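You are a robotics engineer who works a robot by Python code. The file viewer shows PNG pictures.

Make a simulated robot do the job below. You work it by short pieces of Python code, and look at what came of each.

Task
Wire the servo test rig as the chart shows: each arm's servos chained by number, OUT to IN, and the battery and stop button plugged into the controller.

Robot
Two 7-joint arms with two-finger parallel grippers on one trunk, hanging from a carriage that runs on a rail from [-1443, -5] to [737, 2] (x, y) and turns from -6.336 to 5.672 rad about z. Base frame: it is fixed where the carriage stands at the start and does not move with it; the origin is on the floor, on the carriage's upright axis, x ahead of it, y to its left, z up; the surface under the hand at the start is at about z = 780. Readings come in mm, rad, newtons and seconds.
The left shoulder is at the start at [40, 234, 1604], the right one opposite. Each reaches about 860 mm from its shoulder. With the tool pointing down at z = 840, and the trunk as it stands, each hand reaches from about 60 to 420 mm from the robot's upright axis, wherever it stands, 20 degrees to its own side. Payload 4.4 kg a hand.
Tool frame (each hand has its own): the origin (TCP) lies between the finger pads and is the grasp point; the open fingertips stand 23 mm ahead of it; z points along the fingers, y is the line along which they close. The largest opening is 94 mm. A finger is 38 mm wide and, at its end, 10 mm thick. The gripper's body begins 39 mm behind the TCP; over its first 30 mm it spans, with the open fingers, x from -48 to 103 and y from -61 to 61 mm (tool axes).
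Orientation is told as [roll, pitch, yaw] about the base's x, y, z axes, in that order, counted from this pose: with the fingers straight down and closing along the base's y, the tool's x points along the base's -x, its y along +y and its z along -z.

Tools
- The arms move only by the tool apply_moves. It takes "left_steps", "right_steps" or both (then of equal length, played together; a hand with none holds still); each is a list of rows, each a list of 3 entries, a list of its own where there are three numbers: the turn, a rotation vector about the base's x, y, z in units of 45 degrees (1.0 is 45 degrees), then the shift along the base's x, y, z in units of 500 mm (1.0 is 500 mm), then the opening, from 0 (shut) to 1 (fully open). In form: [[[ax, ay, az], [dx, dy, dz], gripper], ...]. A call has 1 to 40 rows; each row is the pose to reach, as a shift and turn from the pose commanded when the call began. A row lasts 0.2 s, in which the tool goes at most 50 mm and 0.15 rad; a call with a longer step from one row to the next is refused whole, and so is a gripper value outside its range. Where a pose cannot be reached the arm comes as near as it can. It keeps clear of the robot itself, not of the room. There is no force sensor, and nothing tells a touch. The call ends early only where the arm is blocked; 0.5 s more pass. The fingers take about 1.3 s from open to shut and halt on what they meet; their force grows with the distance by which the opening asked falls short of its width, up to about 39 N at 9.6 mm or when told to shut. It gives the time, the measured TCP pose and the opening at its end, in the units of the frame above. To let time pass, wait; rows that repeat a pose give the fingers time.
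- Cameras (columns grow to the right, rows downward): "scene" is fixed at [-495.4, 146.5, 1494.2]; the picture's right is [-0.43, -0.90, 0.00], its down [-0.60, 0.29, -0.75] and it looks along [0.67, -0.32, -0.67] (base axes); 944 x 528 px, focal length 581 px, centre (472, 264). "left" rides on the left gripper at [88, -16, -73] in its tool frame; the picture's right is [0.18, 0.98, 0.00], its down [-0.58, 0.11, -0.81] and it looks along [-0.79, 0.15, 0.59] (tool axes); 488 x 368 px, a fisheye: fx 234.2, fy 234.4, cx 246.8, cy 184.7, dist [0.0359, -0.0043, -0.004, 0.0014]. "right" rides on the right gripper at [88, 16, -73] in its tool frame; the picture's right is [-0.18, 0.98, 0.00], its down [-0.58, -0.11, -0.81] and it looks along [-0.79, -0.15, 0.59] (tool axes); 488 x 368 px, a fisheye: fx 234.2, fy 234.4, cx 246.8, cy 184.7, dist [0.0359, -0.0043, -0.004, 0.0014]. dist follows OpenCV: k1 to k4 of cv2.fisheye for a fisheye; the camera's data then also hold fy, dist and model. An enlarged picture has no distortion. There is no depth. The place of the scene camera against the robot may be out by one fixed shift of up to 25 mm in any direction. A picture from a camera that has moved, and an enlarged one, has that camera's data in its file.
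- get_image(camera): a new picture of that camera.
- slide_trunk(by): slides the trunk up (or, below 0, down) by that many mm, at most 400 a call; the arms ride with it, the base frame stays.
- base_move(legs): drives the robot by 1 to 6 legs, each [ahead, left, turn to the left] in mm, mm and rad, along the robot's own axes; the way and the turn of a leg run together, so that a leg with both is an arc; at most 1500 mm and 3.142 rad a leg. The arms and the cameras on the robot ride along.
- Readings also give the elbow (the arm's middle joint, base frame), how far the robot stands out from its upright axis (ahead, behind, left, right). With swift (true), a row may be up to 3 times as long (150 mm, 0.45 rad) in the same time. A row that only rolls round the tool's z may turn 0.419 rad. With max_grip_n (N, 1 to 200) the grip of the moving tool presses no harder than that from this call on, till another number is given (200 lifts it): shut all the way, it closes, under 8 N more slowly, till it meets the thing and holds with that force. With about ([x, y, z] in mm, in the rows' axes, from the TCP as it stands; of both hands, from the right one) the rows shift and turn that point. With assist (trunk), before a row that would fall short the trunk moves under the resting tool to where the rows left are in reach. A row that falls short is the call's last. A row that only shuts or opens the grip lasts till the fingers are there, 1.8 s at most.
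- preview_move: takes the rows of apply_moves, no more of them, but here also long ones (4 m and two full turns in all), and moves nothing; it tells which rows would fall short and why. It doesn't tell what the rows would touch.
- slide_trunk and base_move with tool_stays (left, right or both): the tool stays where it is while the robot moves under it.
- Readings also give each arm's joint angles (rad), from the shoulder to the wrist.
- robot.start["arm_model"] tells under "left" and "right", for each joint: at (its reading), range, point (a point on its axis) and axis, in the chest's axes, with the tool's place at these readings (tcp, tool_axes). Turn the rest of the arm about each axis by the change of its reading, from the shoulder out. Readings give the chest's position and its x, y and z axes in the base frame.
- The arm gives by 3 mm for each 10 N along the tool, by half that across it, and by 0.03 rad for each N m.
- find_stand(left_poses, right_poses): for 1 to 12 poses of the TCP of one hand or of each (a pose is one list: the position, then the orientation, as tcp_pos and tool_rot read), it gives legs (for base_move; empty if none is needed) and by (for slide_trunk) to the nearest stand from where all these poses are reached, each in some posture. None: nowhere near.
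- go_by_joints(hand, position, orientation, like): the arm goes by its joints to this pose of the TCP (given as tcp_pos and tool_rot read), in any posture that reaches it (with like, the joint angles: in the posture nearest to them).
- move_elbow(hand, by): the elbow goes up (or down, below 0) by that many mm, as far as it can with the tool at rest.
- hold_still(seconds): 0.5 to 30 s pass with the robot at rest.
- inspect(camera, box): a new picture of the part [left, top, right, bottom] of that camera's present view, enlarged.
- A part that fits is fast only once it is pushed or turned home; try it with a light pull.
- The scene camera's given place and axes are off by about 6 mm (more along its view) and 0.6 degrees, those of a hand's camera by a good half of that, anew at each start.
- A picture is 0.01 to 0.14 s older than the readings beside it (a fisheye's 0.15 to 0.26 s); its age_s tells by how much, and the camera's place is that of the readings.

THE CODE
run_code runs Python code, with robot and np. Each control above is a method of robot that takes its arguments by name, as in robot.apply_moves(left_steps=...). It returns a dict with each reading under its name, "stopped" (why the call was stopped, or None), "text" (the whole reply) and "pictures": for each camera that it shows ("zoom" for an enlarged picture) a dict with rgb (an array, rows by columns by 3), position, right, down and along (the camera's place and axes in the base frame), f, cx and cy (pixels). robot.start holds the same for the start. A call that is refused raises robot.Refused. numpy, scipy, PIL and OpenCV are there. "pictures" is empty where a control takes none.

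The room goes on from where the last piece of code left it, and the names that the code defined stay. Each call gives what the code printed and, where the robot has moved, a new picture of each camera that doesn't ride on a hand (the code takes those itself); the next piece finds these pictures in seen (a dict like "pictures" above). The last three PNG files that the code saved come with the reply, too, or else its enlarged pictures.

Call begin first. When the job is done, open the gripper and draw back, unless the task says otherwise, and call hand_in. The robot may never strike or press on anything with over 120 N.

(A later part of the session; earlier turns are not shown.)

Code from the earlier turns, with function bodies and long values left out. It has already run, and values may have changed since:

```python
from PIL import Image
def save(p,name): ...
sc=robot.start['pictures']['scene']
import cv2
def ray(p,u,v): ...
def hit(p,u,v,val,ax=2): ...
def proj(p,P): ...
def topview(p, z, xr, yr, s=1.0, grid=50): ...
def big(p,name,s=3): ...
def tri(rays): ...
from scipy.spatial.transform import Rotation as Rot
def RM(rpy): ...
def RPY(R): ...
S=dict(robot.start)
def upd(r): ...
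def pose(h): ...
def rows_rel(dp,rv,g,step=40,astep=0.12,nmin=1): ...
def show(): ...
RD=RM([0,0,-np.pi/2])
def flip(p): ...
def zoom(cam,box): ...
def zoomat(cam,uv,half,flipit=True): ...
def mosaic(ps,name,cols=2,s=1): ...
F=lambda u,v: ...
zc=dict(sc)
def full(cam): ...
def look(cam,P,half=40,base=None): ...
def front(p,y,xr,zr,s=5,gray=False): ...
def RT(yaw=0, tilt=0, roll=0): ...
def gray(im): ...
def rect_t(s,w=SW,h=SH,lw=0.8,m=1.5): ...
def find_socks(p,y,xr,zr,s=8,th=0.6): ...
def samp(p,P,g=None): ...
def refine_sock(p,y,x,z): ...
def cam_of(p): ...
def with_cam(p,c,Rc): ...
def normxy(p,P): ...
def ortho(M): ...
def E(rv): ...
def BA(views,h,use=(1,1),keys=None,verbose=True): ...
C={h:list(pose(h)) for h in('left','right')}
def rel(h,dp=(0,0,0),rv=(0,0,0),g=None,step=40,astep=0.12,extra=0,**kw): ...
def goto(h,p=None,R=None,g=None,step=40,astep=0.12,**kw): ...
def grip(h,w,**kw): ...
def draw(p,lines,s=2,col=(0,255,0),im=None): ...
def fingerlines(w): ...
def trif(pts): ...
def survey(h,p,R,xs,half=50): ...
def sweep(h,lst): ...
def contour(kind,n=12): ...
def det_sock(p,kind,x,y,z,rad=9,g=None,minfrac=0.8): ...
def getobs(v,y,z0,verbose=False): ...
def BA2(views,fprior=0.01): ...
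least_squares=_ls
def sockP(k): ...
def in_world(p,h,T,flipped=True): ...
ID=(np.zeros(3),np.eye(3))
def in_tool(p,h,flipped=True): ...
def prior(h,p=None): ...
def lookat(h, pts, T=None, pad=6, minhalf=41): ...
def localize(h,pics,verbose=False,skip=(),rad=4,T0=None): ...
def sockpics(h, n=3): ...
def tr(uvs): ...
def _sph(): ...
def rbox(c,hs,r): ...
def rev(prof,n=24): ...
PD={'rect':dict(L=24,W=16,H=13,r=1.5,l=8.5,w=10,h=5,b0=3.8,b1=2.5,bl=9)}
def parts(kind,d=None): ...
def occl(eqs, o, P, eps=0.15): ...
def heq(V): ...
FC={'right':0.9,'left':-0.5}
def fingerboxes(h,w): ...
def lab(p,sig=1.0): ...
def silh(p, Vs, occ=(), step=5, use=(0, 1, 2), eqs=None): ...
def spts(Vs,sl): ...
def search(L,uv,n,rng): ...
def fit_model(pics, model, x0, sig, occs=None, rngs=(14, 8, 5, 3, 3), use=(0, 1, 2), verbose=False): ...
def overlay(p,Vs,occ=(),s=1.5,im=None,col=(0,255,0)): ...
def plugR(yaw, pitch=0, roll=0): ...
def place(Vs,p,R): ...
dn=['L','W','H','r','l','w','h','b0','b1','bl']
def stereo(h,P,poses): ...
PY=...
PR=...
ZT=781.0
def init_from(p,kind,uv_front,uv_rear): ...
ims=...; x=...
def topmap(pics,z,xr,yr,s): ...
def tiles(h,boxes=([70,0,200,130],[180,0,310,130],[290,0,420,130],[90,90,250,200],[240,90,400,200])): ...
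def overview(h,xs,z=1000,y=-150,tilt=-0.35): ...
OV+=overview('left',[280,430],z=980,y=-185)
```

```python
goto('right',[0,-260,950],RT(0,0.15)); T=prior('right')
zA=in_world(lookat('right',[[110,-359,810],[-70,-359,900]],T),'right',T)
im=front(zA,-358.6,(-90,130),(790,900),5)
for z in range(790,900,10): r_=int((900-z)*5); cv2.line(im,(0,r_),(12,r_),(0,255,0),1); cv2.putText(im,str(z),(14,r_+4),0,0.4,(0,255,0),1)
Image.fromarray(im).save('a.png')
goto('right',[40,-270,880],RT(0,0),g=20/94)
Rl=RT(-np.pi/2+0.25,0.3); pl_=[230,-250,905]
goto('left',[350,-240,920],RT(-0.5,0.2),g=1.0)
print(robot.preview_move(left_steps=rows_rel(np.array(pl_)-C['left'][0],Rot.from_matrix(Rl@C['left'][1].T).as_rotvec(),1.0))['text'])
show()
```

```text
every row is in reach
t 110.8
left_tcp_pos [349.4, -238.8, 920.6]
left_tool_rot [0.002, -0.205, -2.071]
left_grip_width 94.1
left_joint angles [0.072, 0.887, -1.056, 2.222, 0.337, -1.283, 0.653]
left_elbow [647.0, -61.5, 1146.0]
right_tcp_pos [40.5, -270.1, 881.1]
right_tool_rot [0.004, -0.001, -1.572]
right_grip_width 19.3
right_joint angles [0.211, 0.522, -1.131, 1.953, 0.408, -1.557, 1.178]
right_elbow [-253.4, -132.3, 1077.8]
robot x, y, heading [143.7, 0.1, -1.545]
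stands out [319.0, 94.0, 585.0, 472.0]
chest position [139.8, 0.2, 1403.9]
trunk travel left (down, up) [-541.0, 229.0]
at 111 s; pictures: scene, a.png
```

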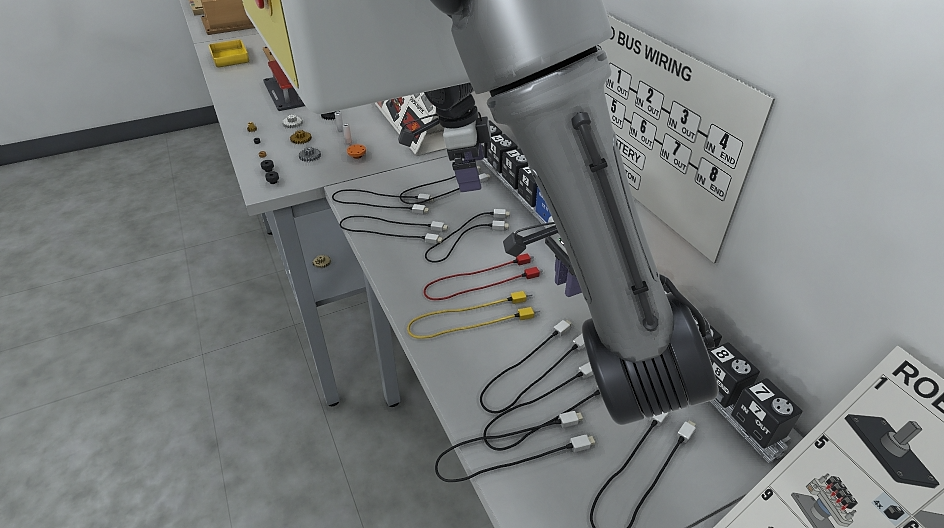

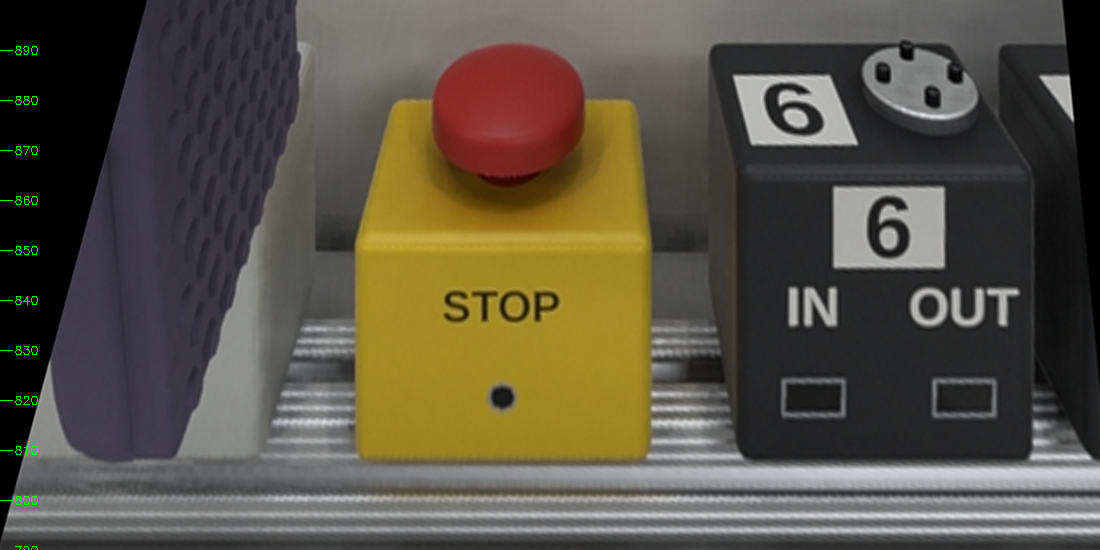

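```python
goto('left',pl_,Rl,g=1.0); Tl=prior('left'); Tr=prior('right')
z=in_world(lookat('left',[Tr[0]+[0,70,-30],Tr[0]+[0,-130,70],[40,-360,800]],Tl),'left',Tl)
box=[np.array(L)@Tr[1].T+Tr[0] for L in [[[-48,0,-39],[103,0,-39]],[[-48,-61,-39],[-48,61,-39]],[[-48,0,-39],[-48,0,-69]]]]
Image.fromarray(draw(z,box,2)).save('a.png'); big(flip(full('left')),'b.png',2); show()
```

```text
t 112.7
left_tcp_pos [231.8, -249.7, 905.3]
left_tool_rot [0.007, -0.301, -2.899]
left_grip_width 94.1
left_joint angles [0.339, 0.667, -1.339, 2.079, 0.475, -1.203, -0.019]
left_elbow [588.0, -138.1, 1111.7]
right_tcp_pos [40.5, -269.8, 881.0]
right_tool_rot [0.004, -0.001, -1.572]
right_grip_width 19.3
right_joint angles [0.211, 0.522, -1.131, 1.951, 0.408, -1.557, 1.178]
right_elbow [-253.4, -132.3, 1077.8]
robot x, y, heading [143.7, 0.1, -1.545]
stands out [318.0, 94.0, 514.0, 472.0]
chest position [139.7, 0.3, 1404.0]
trunk travel left (down, up) [-541.0, 229.0]
at 113 s; pictures: scene, a.png, b.png
```

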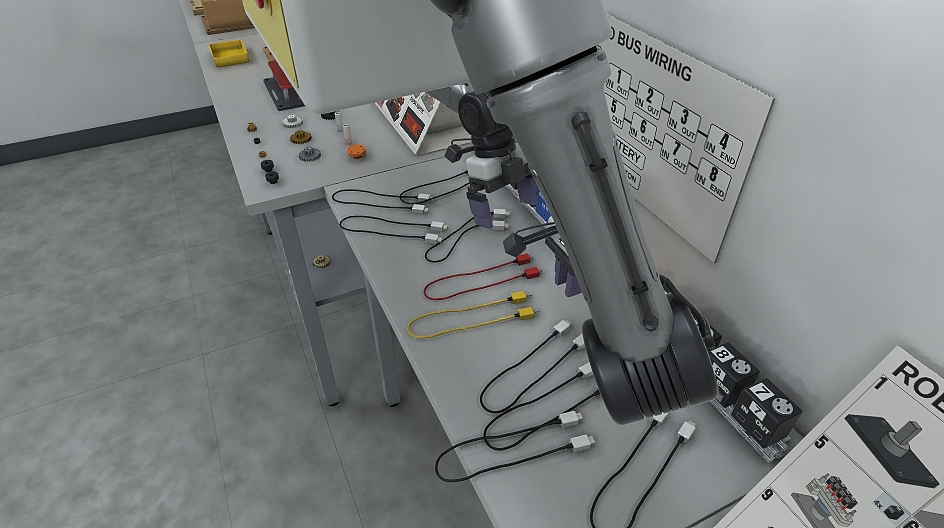

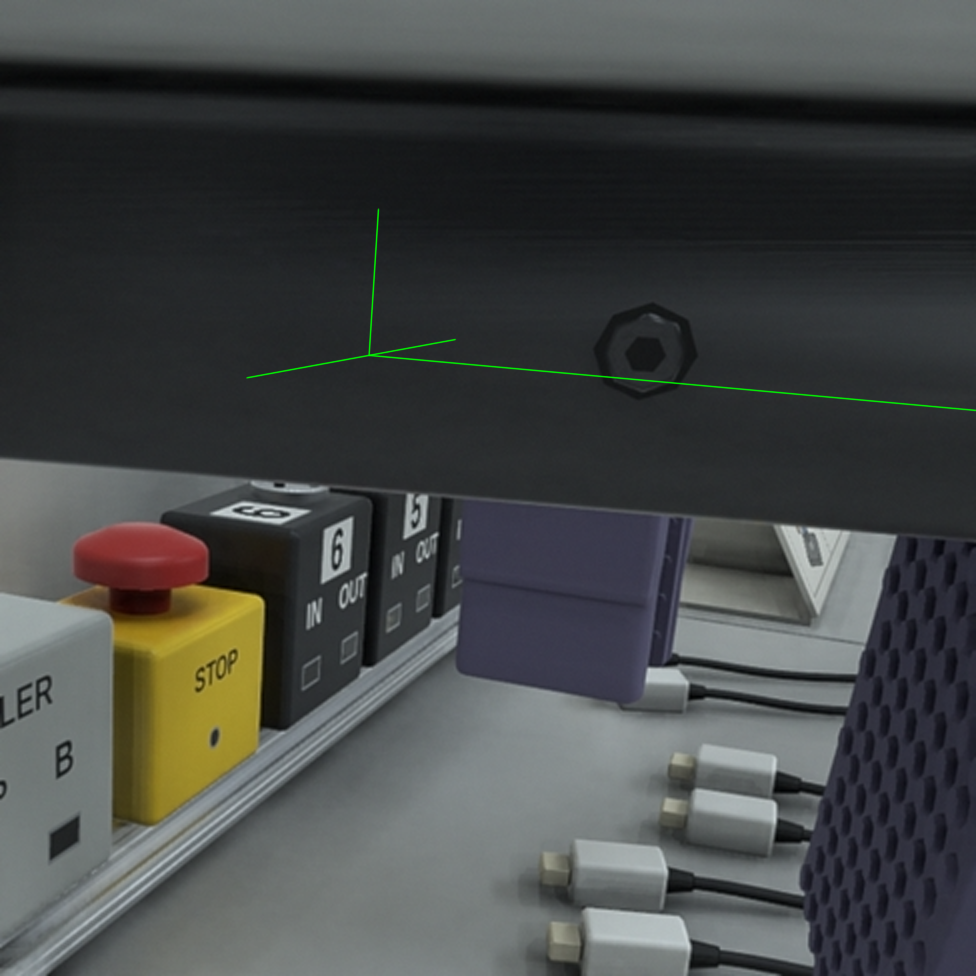

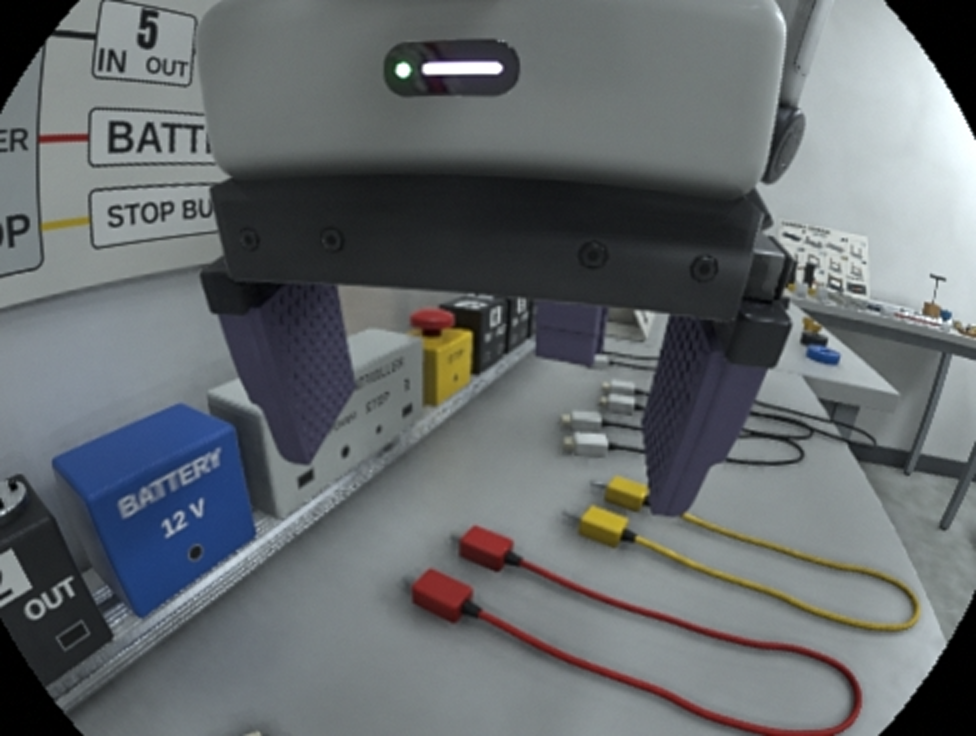

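```python
def rayP(p,P): o=np.array(p['position']); d=np.array(P)-o; return o,d/np.linalg.norm(d)
print('mushroom',tri([rayP(zA,[130-510/5,-358.6,900-90/5]),ray(z,141/2,527/2)]))
print('horn pins',[hit(zA,*proj(zA,[130-u/5,-358.6,900-v/5]),-358.6-yy,1) for (u,v,yy) in [(932,90,12),(906,43,26)]])
goto('left',[240,-250,925],RT(-np.pi/2+0.25,0.75)); Tl=prior('left')
z=in_world(lookat('left',[Tr[0]+[0,70,-30],Tr[0]+[0,-130,70],[40,-360,800]],Tl),'left',Tl)
Image.fromarray(draw(z,box,2)).save('a.png')
```

```text
mushroom (array([  29.27, -378.91,  870.79]), [1.8003083174973549, 1.8003083174973353])
horn pins [array([ -60.88, -370.6 ,  874.11]), array([ -60.22, -384.6 ,  875.55])]
at 114 s; pictures: scene, a.png
```

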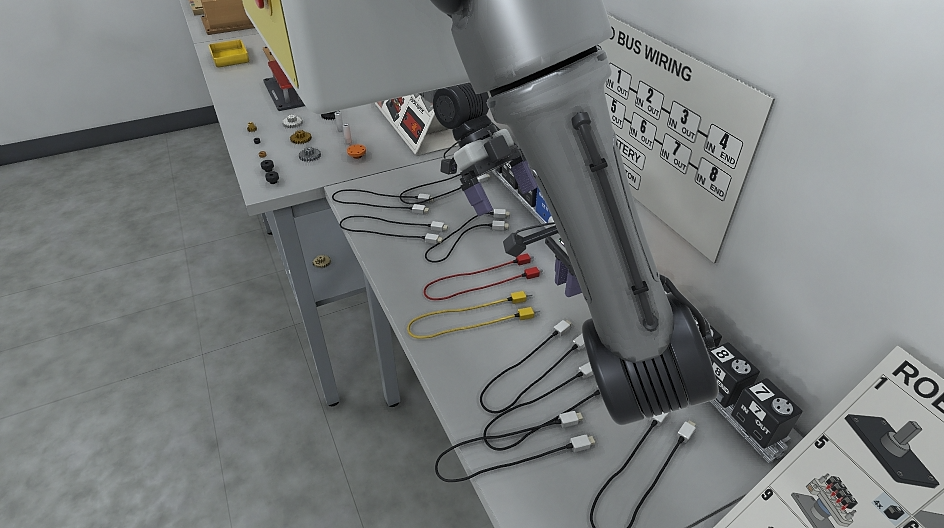

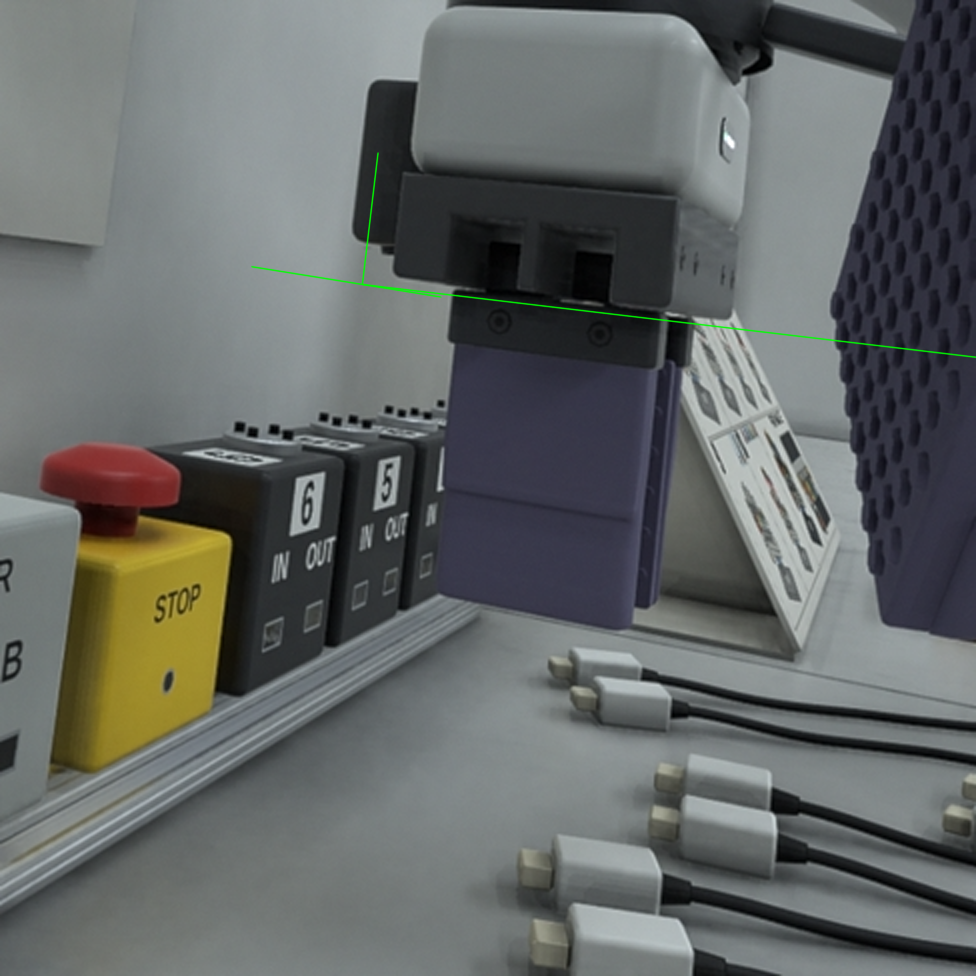

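```python
goto('left',[350,-240,920],RT(-0.3,0.2))
PP={}
def wide(h):
    z=flip(zoom(h,[100,0,388,220])[0]); return in_world(z,h,prior(h,z))
goto('left',[430,-250,930],RT(0.9,0.6)); PP['l1']=wide('left')
goto('left',[480,-150,980],RT(0.35,0.5)); PP['l2']=wide('left')
goto('left',[400,-240,920],RT(0,0.0))
goto('right',[-130,-250,930],RT(-0.9,0.6),g=1.0); PP['r1']=wide('right')
goto('right',[-180,-150,980],RT(-0.35,0.5)); PP['r2']=wide('right')
goto('right',[-120,-240,920],RT(0,0))
mosaic(list(PP.values()),'a.png',2,1.5); show()
```

```text
t 127.4
left_tcp_pos [398.3, -240.8, 922.1]
left_tool_rot [-0.001, 0.001, -1.571]
left_grip_width 94.1
left_joint angles [-0.082, 0.848, -0.742, 2.183, 0.522, -1.487, 0.902]
left_elbow [642.7, -29.8, 1137.2]
right_tcp_pos [-119.6, -240.0, 918.5]
right_tool_rot [0.003, 0.0, -1.575]
right_grip_width 94.3
right_joint angles [0.131, 1.009, -1.068, 2.194, 0.565, -1.326, 1.145]
right_elbow [-395.9, -95.3, 1183.4]
robot x, y, heading [143.7, 0.1, -1.545]
stands out [301.0, 94.0, 582.0, 613.0]
chest position [137.9, 0.2, 1402.5]
trunk travel left (down, up) [-541.0, 229.0]
at 127 s; pictures: scene, a.png
```

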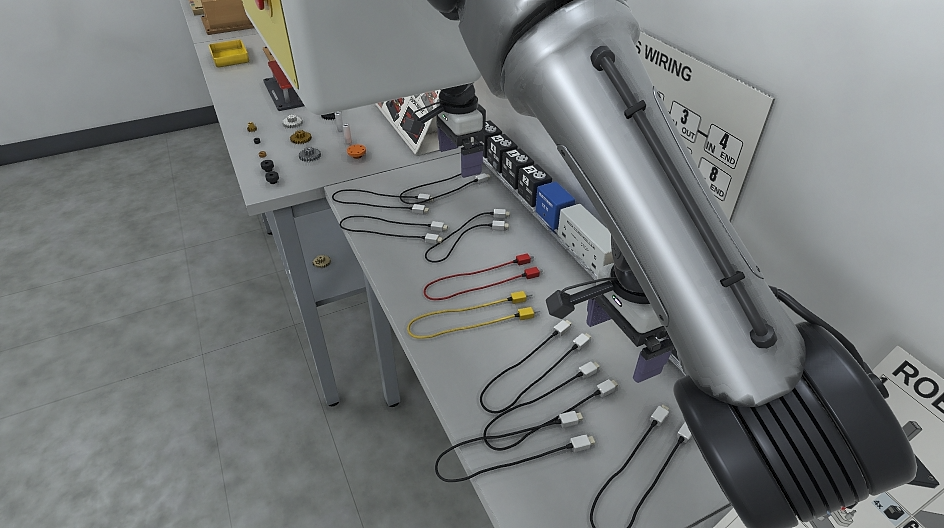

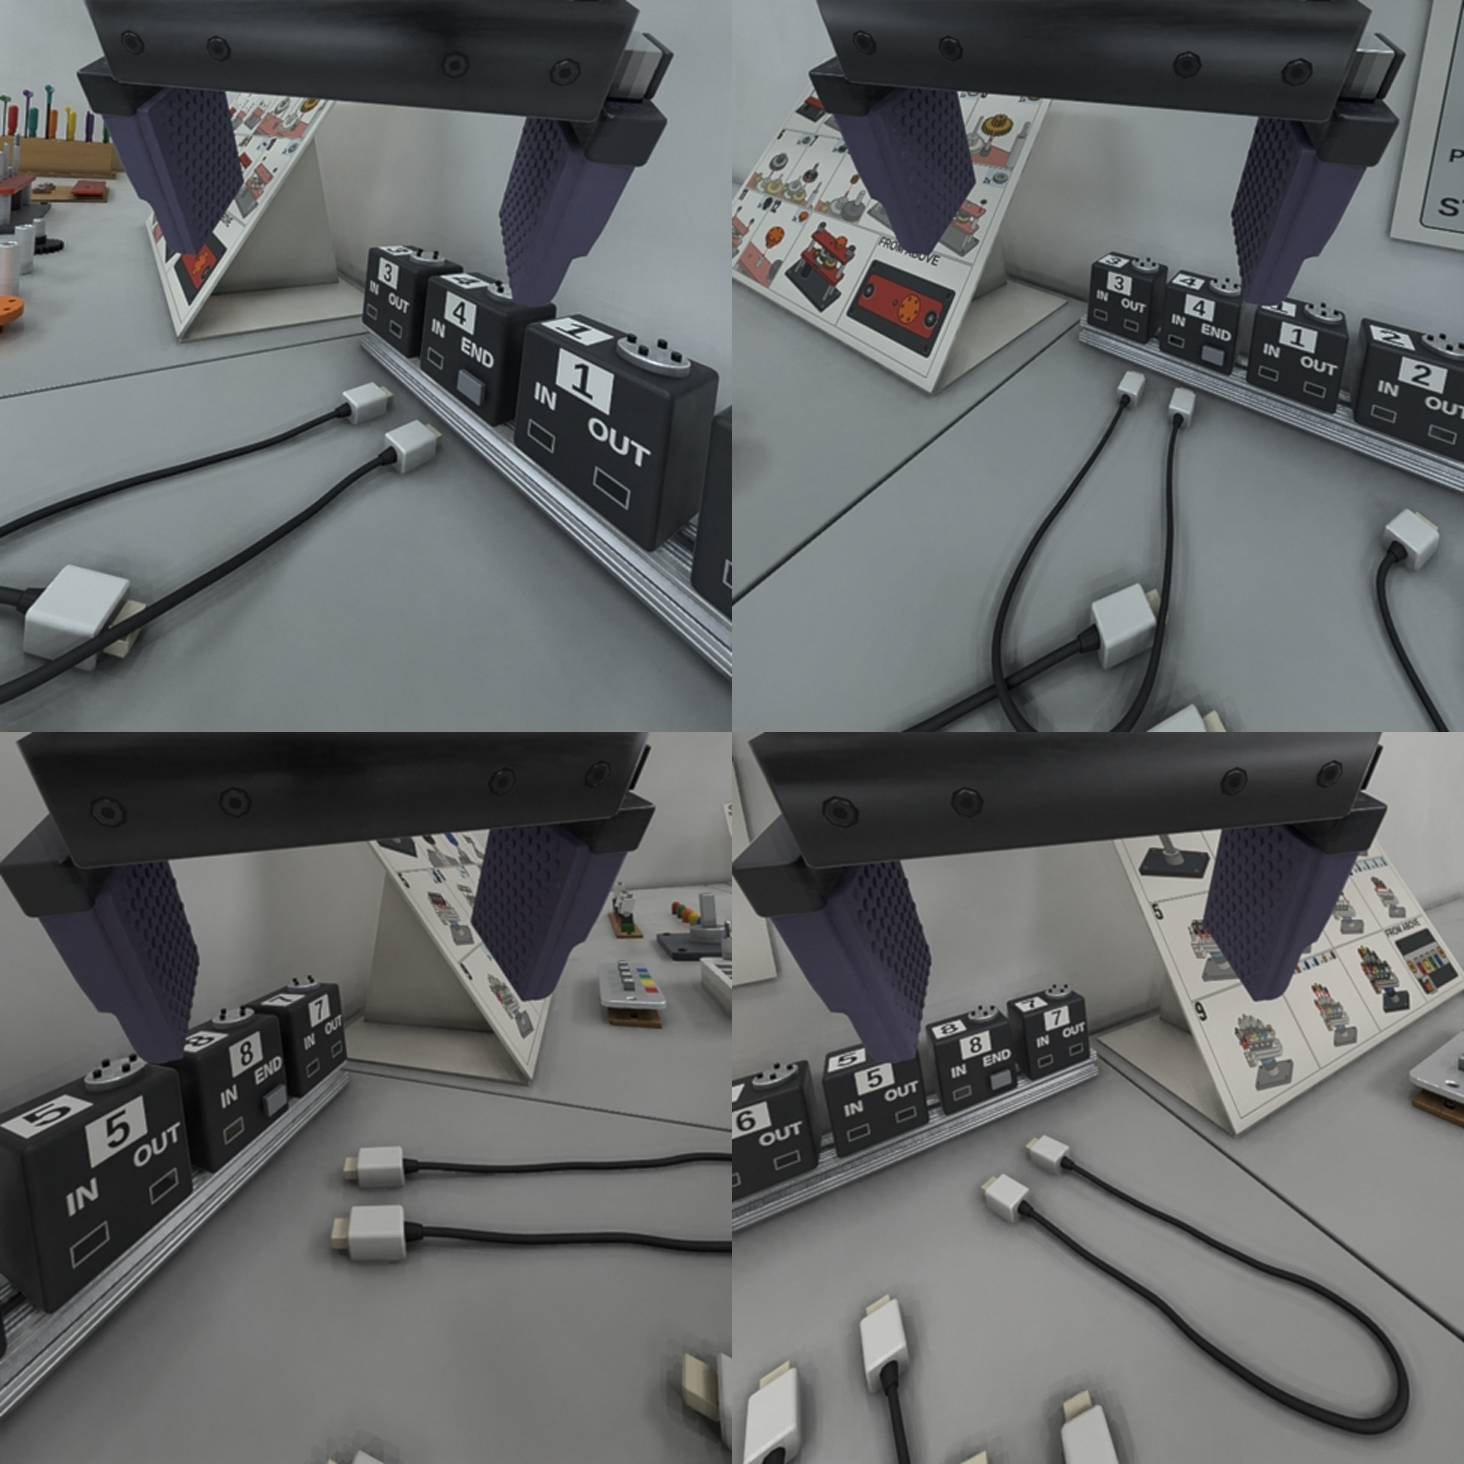

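```python
def uvp(k,u,v): return ray(PP[k],u/1.5,v/1.5)
print('L foot',tri([uvp('l1',181,340),uvp('l2',932-732,392)]),hit(PP['l1'],181/1.5,340/1.5,781))
print('R foot',tri([uvp('r1',530,1083-732),uvp('r2',1234-732,1135-732)]),hit(PP['r1'],530/1.5,351/1.5,781))
def line3(k1,a1,b1,k2,a2,b2,zs):
    pl=[]
    for k,a,b in((k1,a1,b1),(k2,a2,b2)):
        o,d1=uvp(k,*a);_,d2=uvp(k,*b); n=np.cross(d1,d2); pl.append((n,n@o))
    return np.array([np.linalg.solve(np.array([pl[0][0],pl[1][0],[0,0,1]]),[pl[0][1],pl[1][1],z]) for z in zs])
print(line3('l1',(181,340),(336,100),'l2',(200,392),(1052-732,100),[781,880,980,1080]))
print(line3('r1',(530,351),(368,842-732),'r2',(502,403),(1113-732,840-732),[781,880,980,1080]))
```

```text
L foot (array([ 640.13, -236.35,  784.25]), [0.2348287044087898, 0.23482870440885145]) [ 646.32 -237.16  781.  ]
R foot (array([-329.6 , -238.78,  786.31]), [0.7389216107866734, 0.7389216107867659]) [-341.15 -240.95  781.  ]
[[ 640.33 -234.63  781.  ]
 [ 637.03 -288.37  880.  ]
 [ 633.7  -342.65  980.  ]
 [ 630.36 -396.93 1080.  ]]
[[-329.36 -235.65  781.  ]
 [-328.9  -291.45  880.  ]
 [-328.44 -347.8   980.  ]
 [-327.98 -404.16 1080.  ]]
at 127 s; pictures: none, as the robot has not moved
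```

```python
upd(robot.move_elbow(hand='right',by=-150)); upd(robot.move_elbow(hand='left',by=-100)); show()
goto('right',[-60,-300,900],RT(0,0),g=20/94)
Rl=RT(-0.9,1.1); pl_=[150,-170,1000]
print(robot.preview_move(left_steps=rows_rel(np.array(pl_)-C['left'][0],Rot.from_matrix(Rl@C['left'][1].T).as_rotvec(),1.0))['text'])
f=in_tool(flip(full('right')),'right')
for uv in [(162,215),(195,335),(772,185),(752,285),(135,30),(175,190),(786,30),(765,160)]: print(uv,hit(f,uv[0]/2,uv[1]/2,27,0))
z=zoom('scene',[520,100,820,400])[0]; save(z,'a.png'); show()
```

```text
t 131.5
left_tcp_pos [398.5, -240.9, 921.7]
left_tool_rot [0.003, 0.001, -1.573]
left_grip_width 94.1
left_joint angles [-0.4, 0.206, -0.082, 2.18, 0.157, -1.756, 0.162]
left_elbow [450.1, 83.2, 1055.1]
right_tcp_pos [-119.5, -239.7, 917.2]
right_tool_rot [0.006, -0.002, -1.579]
right_grip_width 94.3
right_joint angles [-0.445, 0.213, -0.044, 2.19, 0.178, -1.724, 0.19]
right_elbow [-173.9, 84.2, 1061.1]
robot x, y, heading [143.7, 0.1, -1.545]
stands out [295.0, 154.0, 370.0, 373.0]
chest position [140.6, 0.6, 1404.4]
trunk travel left (down, up) [-541.0, 229.0]
every row is in reach
(162, 215) [ 27.    47.76 -60.21]
(195, 335) [ 27.    48.45 -41.21]
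(772, 185) [ 27.   -45.66 -59.71]
(752, 285) [ 27.   -46.92 -40.44]
(135, 30) [ 27.    46.65 -85.02]
(175, 190) [ 27.    44.93 -63.19]
(786, 30) [ 27.   -43.28 -85.81]
(765, 160) [ 27.   -42.82 -63.87]
t 132.9
left_tcp_pos [397.5, -239.8, 921.4]
left_tool_rot [0.003, -0.001, -1.573]
left_grip_width 94.1
left_joint angles [-0.4, 0.208, -0.086, 2.18, 0.155, -1.756, 0.166]
left_elbow [450.1, 83.2, 1055.1]
right_tcp_pos [-61.0, -300.1, 899.3]
right_tool_rot [0.0, 0.003, -1.577]
right_grip_width 20.1
right_joint angles [-0.251, 0.119, -0.175, 2.014, 0.073, -1.745, 0.241]
right_elbow [-133.7, 17.2, 1034.7]
robot x, y, heading [143.7, 0.1, -1.545]
stands out [344.0, 140.0, 370.0, 332.0]
chest position [140.3, 0.6, 1404.3]
trunk travel left (down, up) [-541.0, 229.0]
at 133 s; pictures: scene, a.png
```

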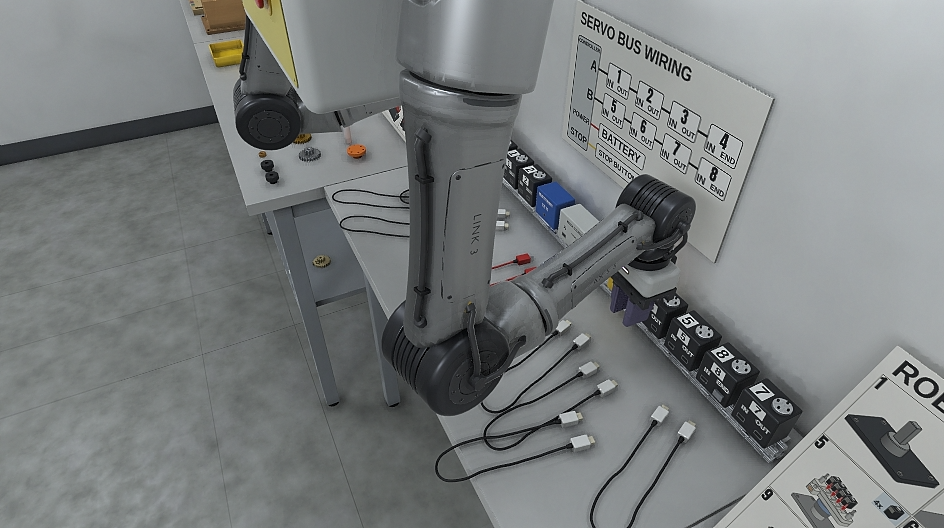

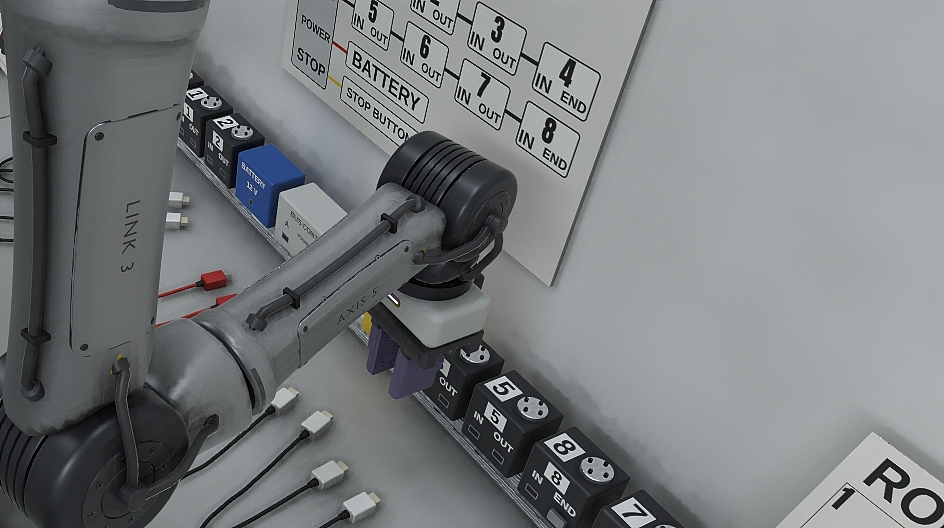

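```python
goto('left',[250,-200,1000],RT(-0.4,0.5))
goto('left',[150,-190,1040],RT(-0.9,1.0)); Tl=prior('left'); Tr=prior('right')
wc=Tr[0]+[0,0,162]
z=in_world(lookat('left',[wc+[0,90,60],wc+[0,-90,-170]],Tl),'left',Tl)
ax=np.array([-np.sin(-1.545+0)*0+1.0,0,0])
fd=wc-np.array(S['right_elbow']); fd[2]=0; fd/=np.linalg.norm(fd); ax=np.array([-fd[1],fd[0],0])
t=np.linspace(0,2*np.pi,40)
circ=lambda o,r:[wc+ax*o+fd*r*np.cos(a)+np.array([0,0,r*np.sin(a)]) for a in t]
Image.fromarray(draw(z,[circ(45,40),circ(-45,40)],2)).save('a.png')
zs=zoom('scene',[580,150,730,330])[0]; zs=dict(zs); zs['position']=np.array(zs['position'])
# calibrate the scene camera on the sockets
sp={'6i':(265,120),'6o':(297,152),'5i':(343,198),'5o':(379,236),'8i':(429,289),'7i':(526,389),'7o':(572,435),'stop':(202,55)}
za=dict(sc); za.update(f=2358.3,cx=216.1,cy=645.8); zb=dict(sc); zb.update(f=2358.3,cx=-108.8,cy=300.6)
ob=[(zc,k,uv) for k,uv in sp.items()]+[(za,k,uv) for k,uv in {'3i':(232,160),'3o':(256,184),'4i':(288,219),'1i':(349,281),'1o':(377,309),'2i':(415,349),'2o':(445,380),'bat':(510,445)}.items()]+[(zb,k,uv) for k,uv in {'A':(264,182),'PW':(303,222),'ST':(344,264),'B':(385,308)}.items()]
def scn(p,d): c,Rc=cam_of(sc); return with_cam(p,c+d[:3],E(d[3:])@Rc)
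extra=[(zc,[-9.34+7.2*np.sin(.3),-272.63-7.2*np.cos(.3),789.7],(125,170))]
def f(d): return np.concatenate([proj(scn(p,d),sockP(k))-uv for p,k,uv in ob]+[proj(scn(p,d),P)-uv for p,P,uv in extra]+[d[:3]/20,d[3:]/0.01])
s=least_squares(f,np.zeros(6),x_scale=[1,1,1,.001,.001,.001]); SCD=s.x; print(SCD[:3],SCD[3:]*1000,np.abs(s.fun).max())
Image.fromarray(draw(scn(zs,SCD),[circ(45,40),circ(-45,40)],1.3)).save('b.png')
```

```text
[ 1.81 11.47 -6.01] [ -1.16 -10.66   3.45] 1.1276336200916148
at 136 s; pictures: scene, a.png, b.png
```

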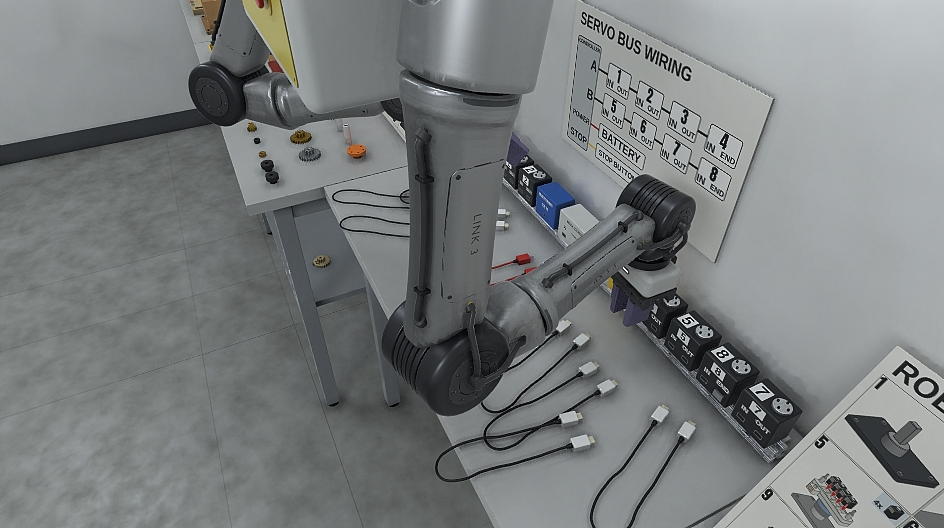

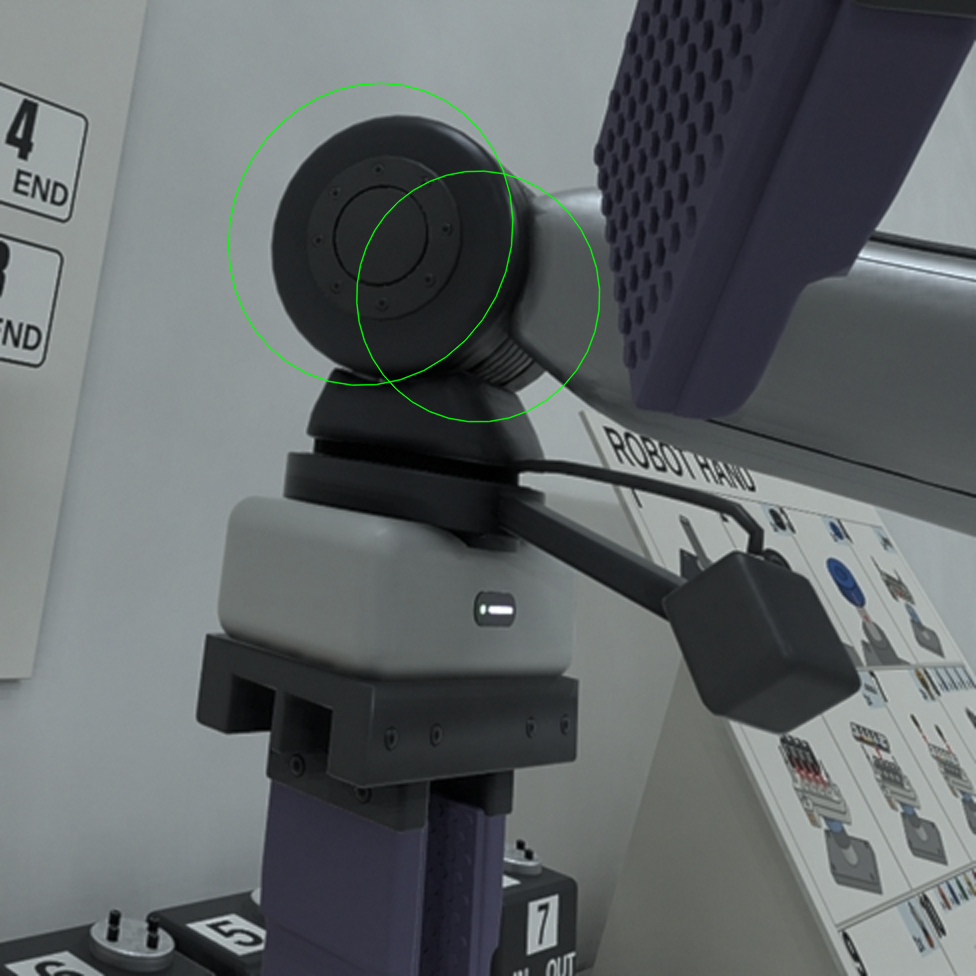

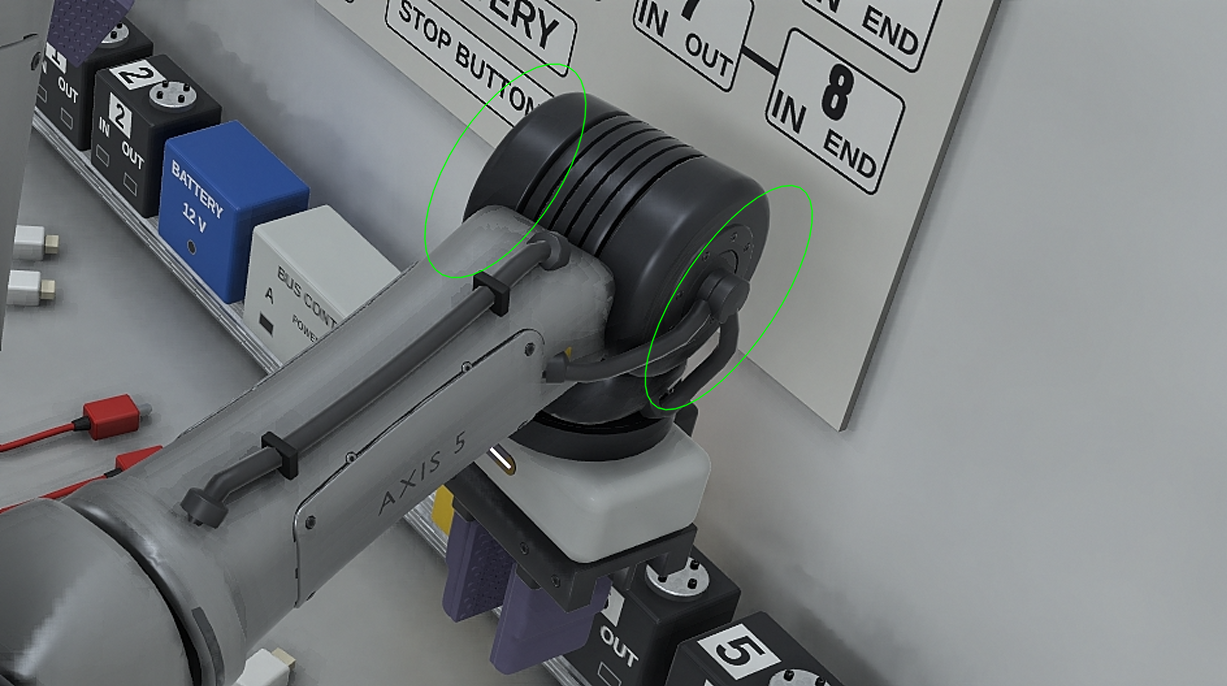

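```python
goto('left',[250,-200,1000],RT(-0.4,0.5)); goto('left',[380,-250,930],RT(0,0))
ZP=787.15
def occs_tool(h,w=None): return [heq(V) for V in fingerboxes(h,S[h+'_grip_width'] if w is None else w)]
def coarse(p,model,x0,grids,occ=()):
    # brute-force start: edge strength along the body's and boot's silhouette
    L=lab(p,2.5); gx=cv2.Sobel(L,cv2.CV_32F,1,0)/8; gy=cv2.Sobel(L,cv2.CV_32F,0,1)/8
    best=(-1,None)
    for da in grids[2]:
        x=np.array(x0,float); x[3]+=da; Vs=model(x,0); sl=silh(p,Vs,occ,step=8); P,n,kk=spts(Vs,sl)
        for dx in grids[0]:
            uv=proj(p,P[None]+np.stack([np.full(len(grids[1]),dx),grids[1],0*grids[1]],-1)[:,None,:]).astype(np.float32)-.5
            a=cv2.remap(gx,uv[...,0],uv[...,1],cv2.INTER_LINEAR); b=cv2.remap(gy,uv[...,0],uv[...,1],cv2.INTER_LINEAR)
            s=np.minimum(np.linalg.norm(a*n[None,:,0:1]+b*n[None,:,1:2],axis=2),5).mean(1); j=s.argmax()
            if s[j]>best[0]: y=x.copy(); y[0]+=dx; y[1]+=grids[1][j]; best=(s[j],y)
    return best
def see_plug(h,kind,xy,yaw,rad=6,arad=0.2,name='a.png',z=ZP,tilt=0.02,T=None):
    Vs0=parts(kind); x0=np.array([xy[0],xy[1],z,yaw,0,0]); mdl=lambda x,i:place(Vs0,x[:3],plugR(*x[3:6]))
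    pic=lookat(h,np.concatenate(mdl(x0,0)[:3]),pad=8+rad*1.5); T=T or prior(h,pic); w=in_world(pic,h,T)
    occ=[heq(V@T[1].T+T[0]) for V in fingerboxes(h,S[h+'_grip_width'])]
    g=np.arange(-rad,rad+.01,0.5); s,x1=coarse(w,mdl,x0,(g,g,np.arange(-arad,arad+.001,0.04)),occ)
    x,sd,q=fit_model([w],mdl,x1,[2,2,1.5,.1,tilt,tilt],[occ],rngs=(10,7,5,3,3))
    print('plug',x[:3],'ypr',np.round(x[3:],3).tolist(),'sd',sd[:3],q,'coarse %.1f'%s)
    im=overlay(w,mdl(x,0),occ,1)
    return dict(p=x[:3],ypr=x[3:],T=T,q=q,im=im,kind=kind,pic=w)
def hover(h,xy,yaw,z=835,w=56):
    R=RT(yaw); p=np.array([xy[0],xy[1],z])+R[:,0]*23-R[:,1]*FC[h]
    if np.linalg.norm(p[:2]-C[h][0][:2])>25 and C[h][0][2]<865: goto(h,[*C[h][0][:2],868])
    if np.linalg.norm(p[:2]-C[h][0][:2])>25: goto(h,[p[0],p[1],868],R,g=w/94)
    goto(h,p,R,g=w/94,extra=2)
hover('right',(-175,-296),0.36)
pg=see_plug('right','rect',(-175,-296),0.36)
mosaic([pg['im'],flip(full('right'))],'a.png',2,1.5); show()
```

```text
plug [-174.55 -293.65  787.57] ypr [0.411, 0.009, -0.007] sd [0.08 0.25 0.27] {0: (125, 0.94), 1: (25, 0.96), 2: (45, 0.87)} coarse 4.6
t 141.4
left_tcp_pos [378.3, -249.4, 930.7]
left_tool_rot [0.001, 0.0, -1.57]
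left_grip_width 94.1
left_joint angles [-0.363, 0.166, -0.113, 2.19, 0.117, -1.808, 0.169]
left_elbow [427.2, 73.0, 1048.4]
right_tcp_pos [-186.2, -274.4, 832.7]
right_tool_rot [0.0, 0.003, -1.213]
right_grip_width 56.0
right_joint angles [-0.346, 0.394, -0.084, 1.831, 0.344, -1.442, -0.159]
right_elbow [-237.7, 41.1, 1068.3]
robot x, y, heading [143.7, 0.1, -1.545]
stands out [318.0, 130.0, 351.0, 446.0]
chest position [140.1, 0.6, 1404.4]
trunk travel left (down, up) [-541.0, 229.0]
at 141 s; pictures: scene, a.png
```

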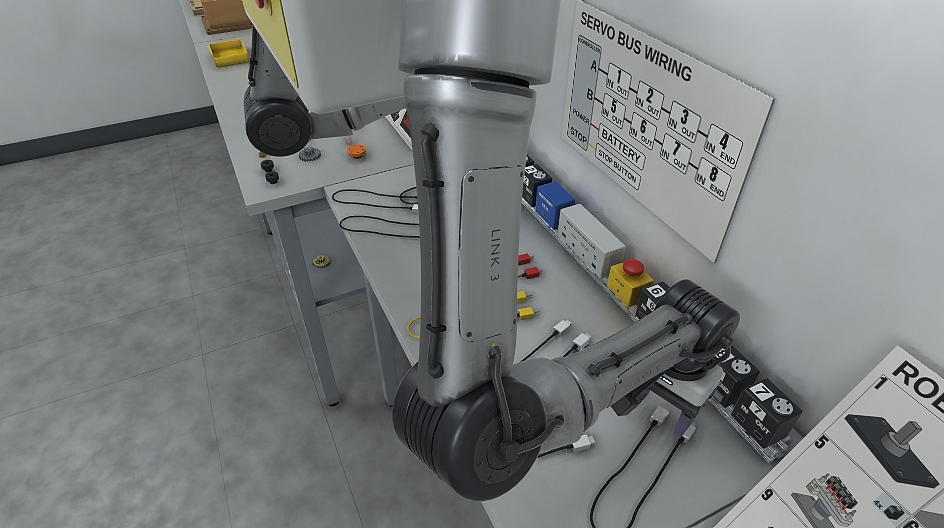

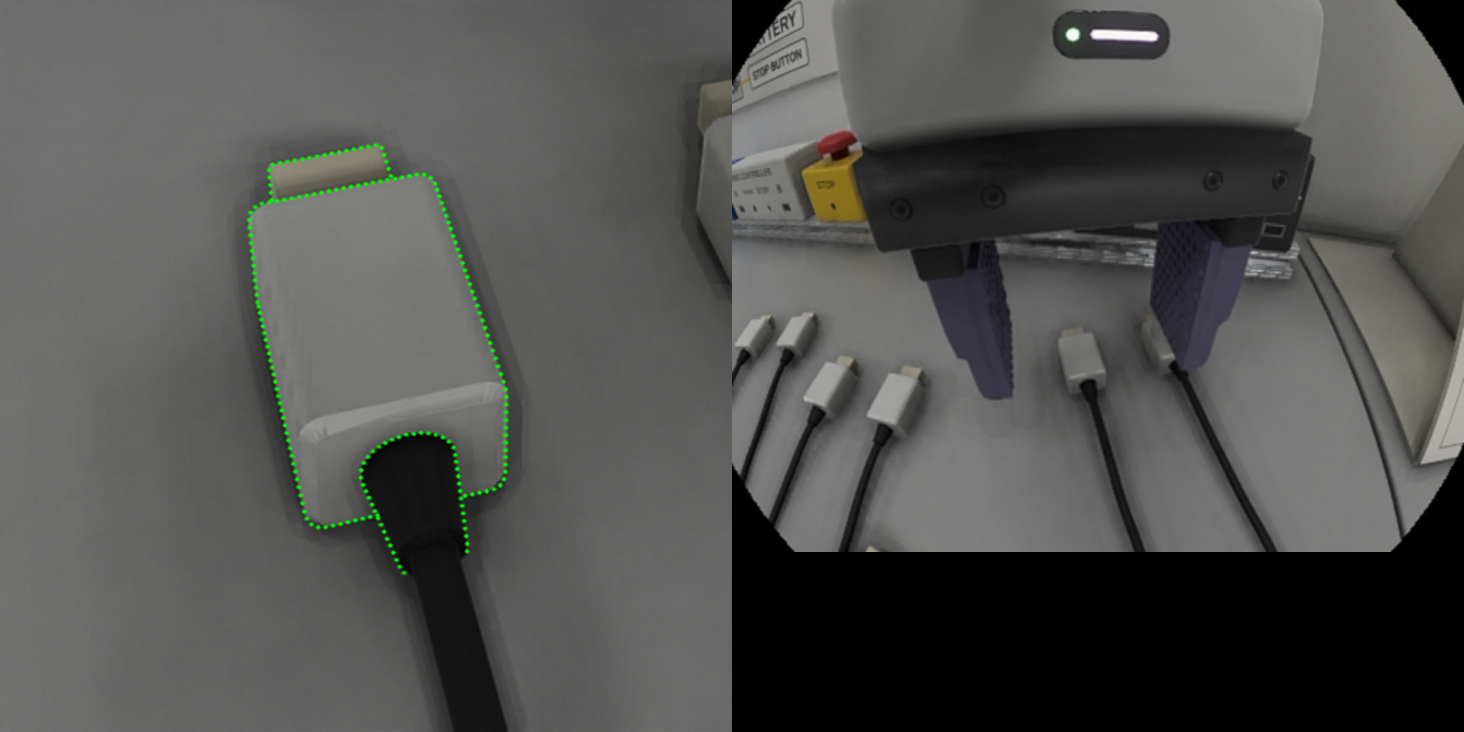

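```python
def grasp_pose(h,pg,gx=24,gz=18.5,tilt=0.0):
    R=RT(pg['ypr'][0],tilt); return pg['p']-R@np.array([-gx,FC[h],gz]),R
def move_true(h,T,Tt,**kw):
    # move so that the true pose T becomes Tt
    return rel(h,Tt[0]-T[0],Rot.from_matrix(Tt[1]@T[1].T).as_rotvec(),**kw)
RPT=RD.T@plugR(0)   # plug axes in the tool frame when held square
def see_held(h,kind,x0=None,sig=None,pic=None,rngs=(12,8,5,3,3),docoarse=True):
    Vs0=parts(kind); mdl=lambda x,i:place(Vs0,x[:3],RPT@Rot.from_euler('ZYX',x[3:6]).as_matrix())
    if x0 is None: x0=[-24,FC[h],18.5,0,0,0]
    pic=pic or lookat(h,np.concatenate(mdl(np.array(x0,float),0)[:3]),ID,pad=8); w=in_tool(pic,h); occ=occs_tool(h,max(S[h+'_grip_width'],15.0))
    x1=np.array(x0,float)
    if docoarse:
        s,x1=coarse(w,mdl,x1,(np.arange(-4,4.1,.4),np.arange(-1.2,1.3,.4),[0]),occ)
    x,sd,q=fit_model([w],mdl,x1,sig or [2,1,1.5,.03,.04,.03],[occ],rngs=rngs)
    print('held',x[:3],'ypr',np.round(x[3:],3).tolist(),'sd',sd[:3],np.round(sd[3:],3).tolist(),q)
    return dict(x=x,sd=sd,q=q,im=overlay(w,mdl(x,0),occ,1),pic=pic,kind=kind)
h='right'
Tt=grasp_pose(h,pg)
move_true(h,pg['T'],(Tt[0]+[0,0,14],Tt[1]),g=28/94,extra=1)
rel(h,[0,0,-11],step=6,extra=1)
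hd=see_held(h,'rect',[-24,FC[h],21.5,0,0,0])
mosaic([hd['im'],flip(full('right'))],'a.png',2,1.5); print(pose(h)[0],S['right_grip_width'])
```

```text
held [-21.95   2.23  22.92] ypr [-0.001, 0.011, -0.013] sd [0.22 0.03 0.19] [0.002, 0.004, 0.005] {0: (143, 0.92), 1: (26, 1.0), 2: (52, 0.87)}
[-183.9 -274.1  810.7] 28.1
at 143 s; pictures: scene, a.png
```

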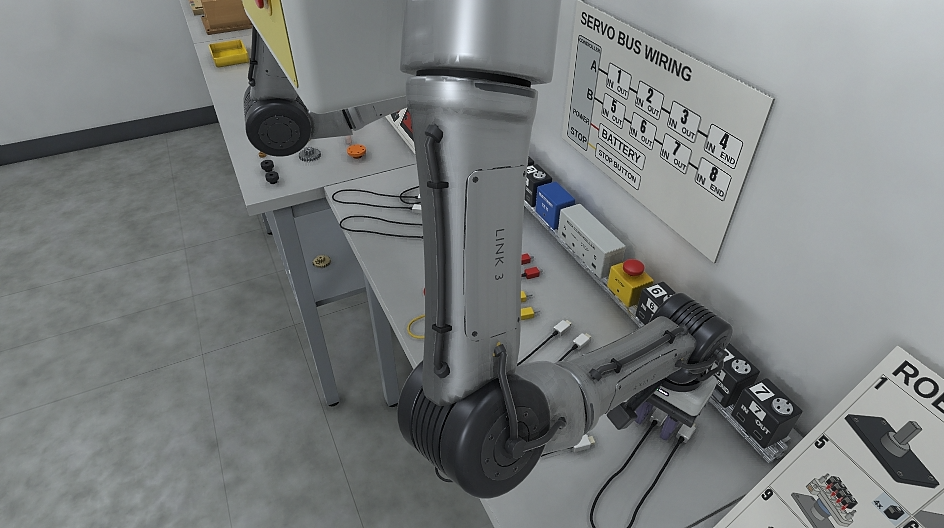

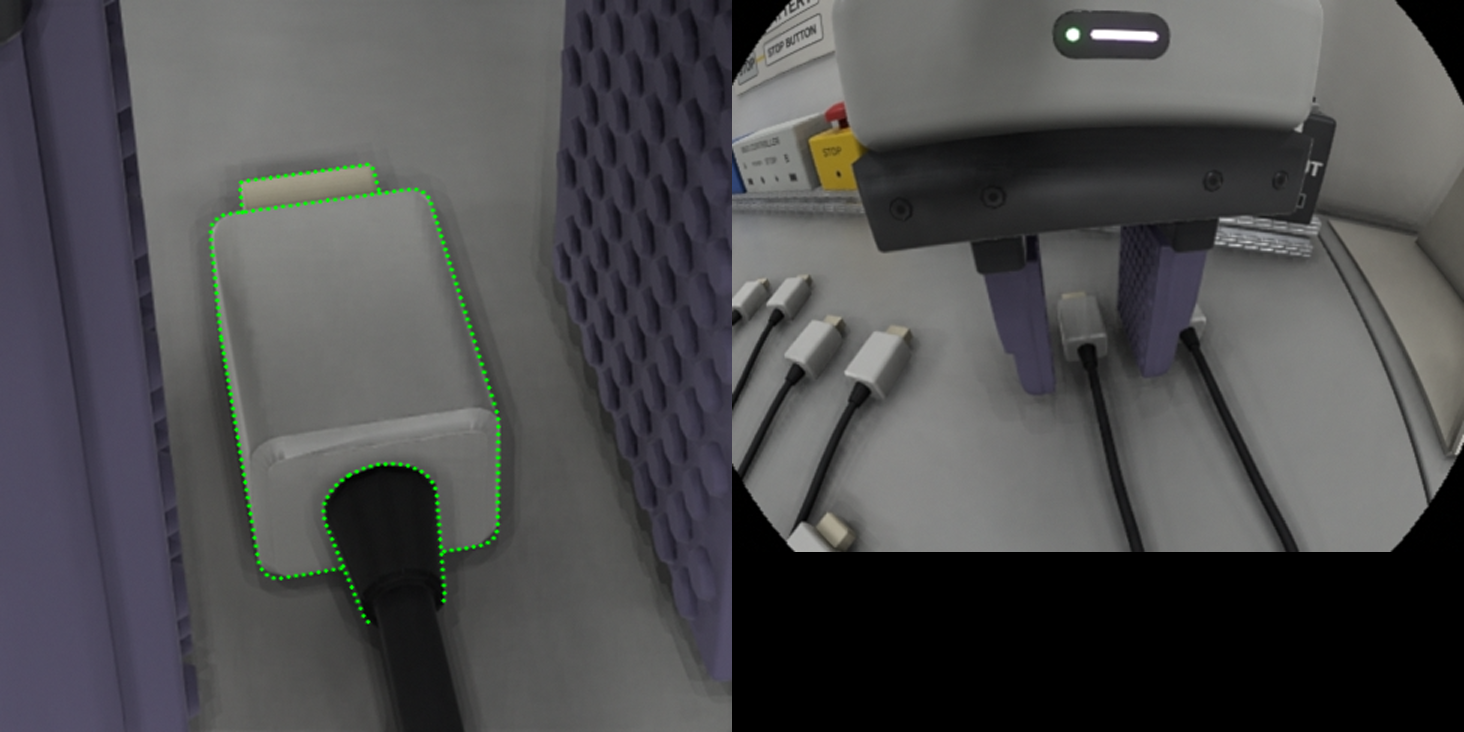

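```python
R=pose(h)[1]
rel(h,R@(hd['x'][:3]-np.array([-24,FC[h],18.7])),step=3,extra=1)
hd=see_held(h,'rect'); print(pose(h)[0])
print(grip(h,0)); hd1=see_held(h,'rect')
rel(h,[0,0,40],step=15,extra=1); hd2=see_held(h,'rect',hd1['x']); print(S['right_grip_width'])
mosaic([hd['im'],hd1['im'],hd2['im'],flip(full('right'))],'a.png',2,1.5)
```

```text
held [-23.3    2.08  19.2 ] ypr [-0.001, 0.011, -0.012] sd [0.23 0.03 0.19] [0.002, 0.004, 0.005] {0: (143, 0.92), 1: (25, 1.0), 2: (52, 0.88)}
[-183.3 -271.5  807.8]
14.8
held [-24.16   1.19  18.6 ] ypr [-0.0, 0.013, -0.007] sd [0.32 0.09 0.25] [0.003, 0.005, 0.009] {0: (80, 0.93), 1: (15, 1.0), 2: (52, 0.87)}
held [-24.49   1.16  18.9 ] ypr [0.002, 0.009, -0.017] sd [0.4  0.12 0.32] [0.003, 0.005, 0.014] {0: (73, 0.58), 1: (15, 1.0), 2: (51, 0.96)}
14.8
at 146 s; pictures: scene, a.png
```

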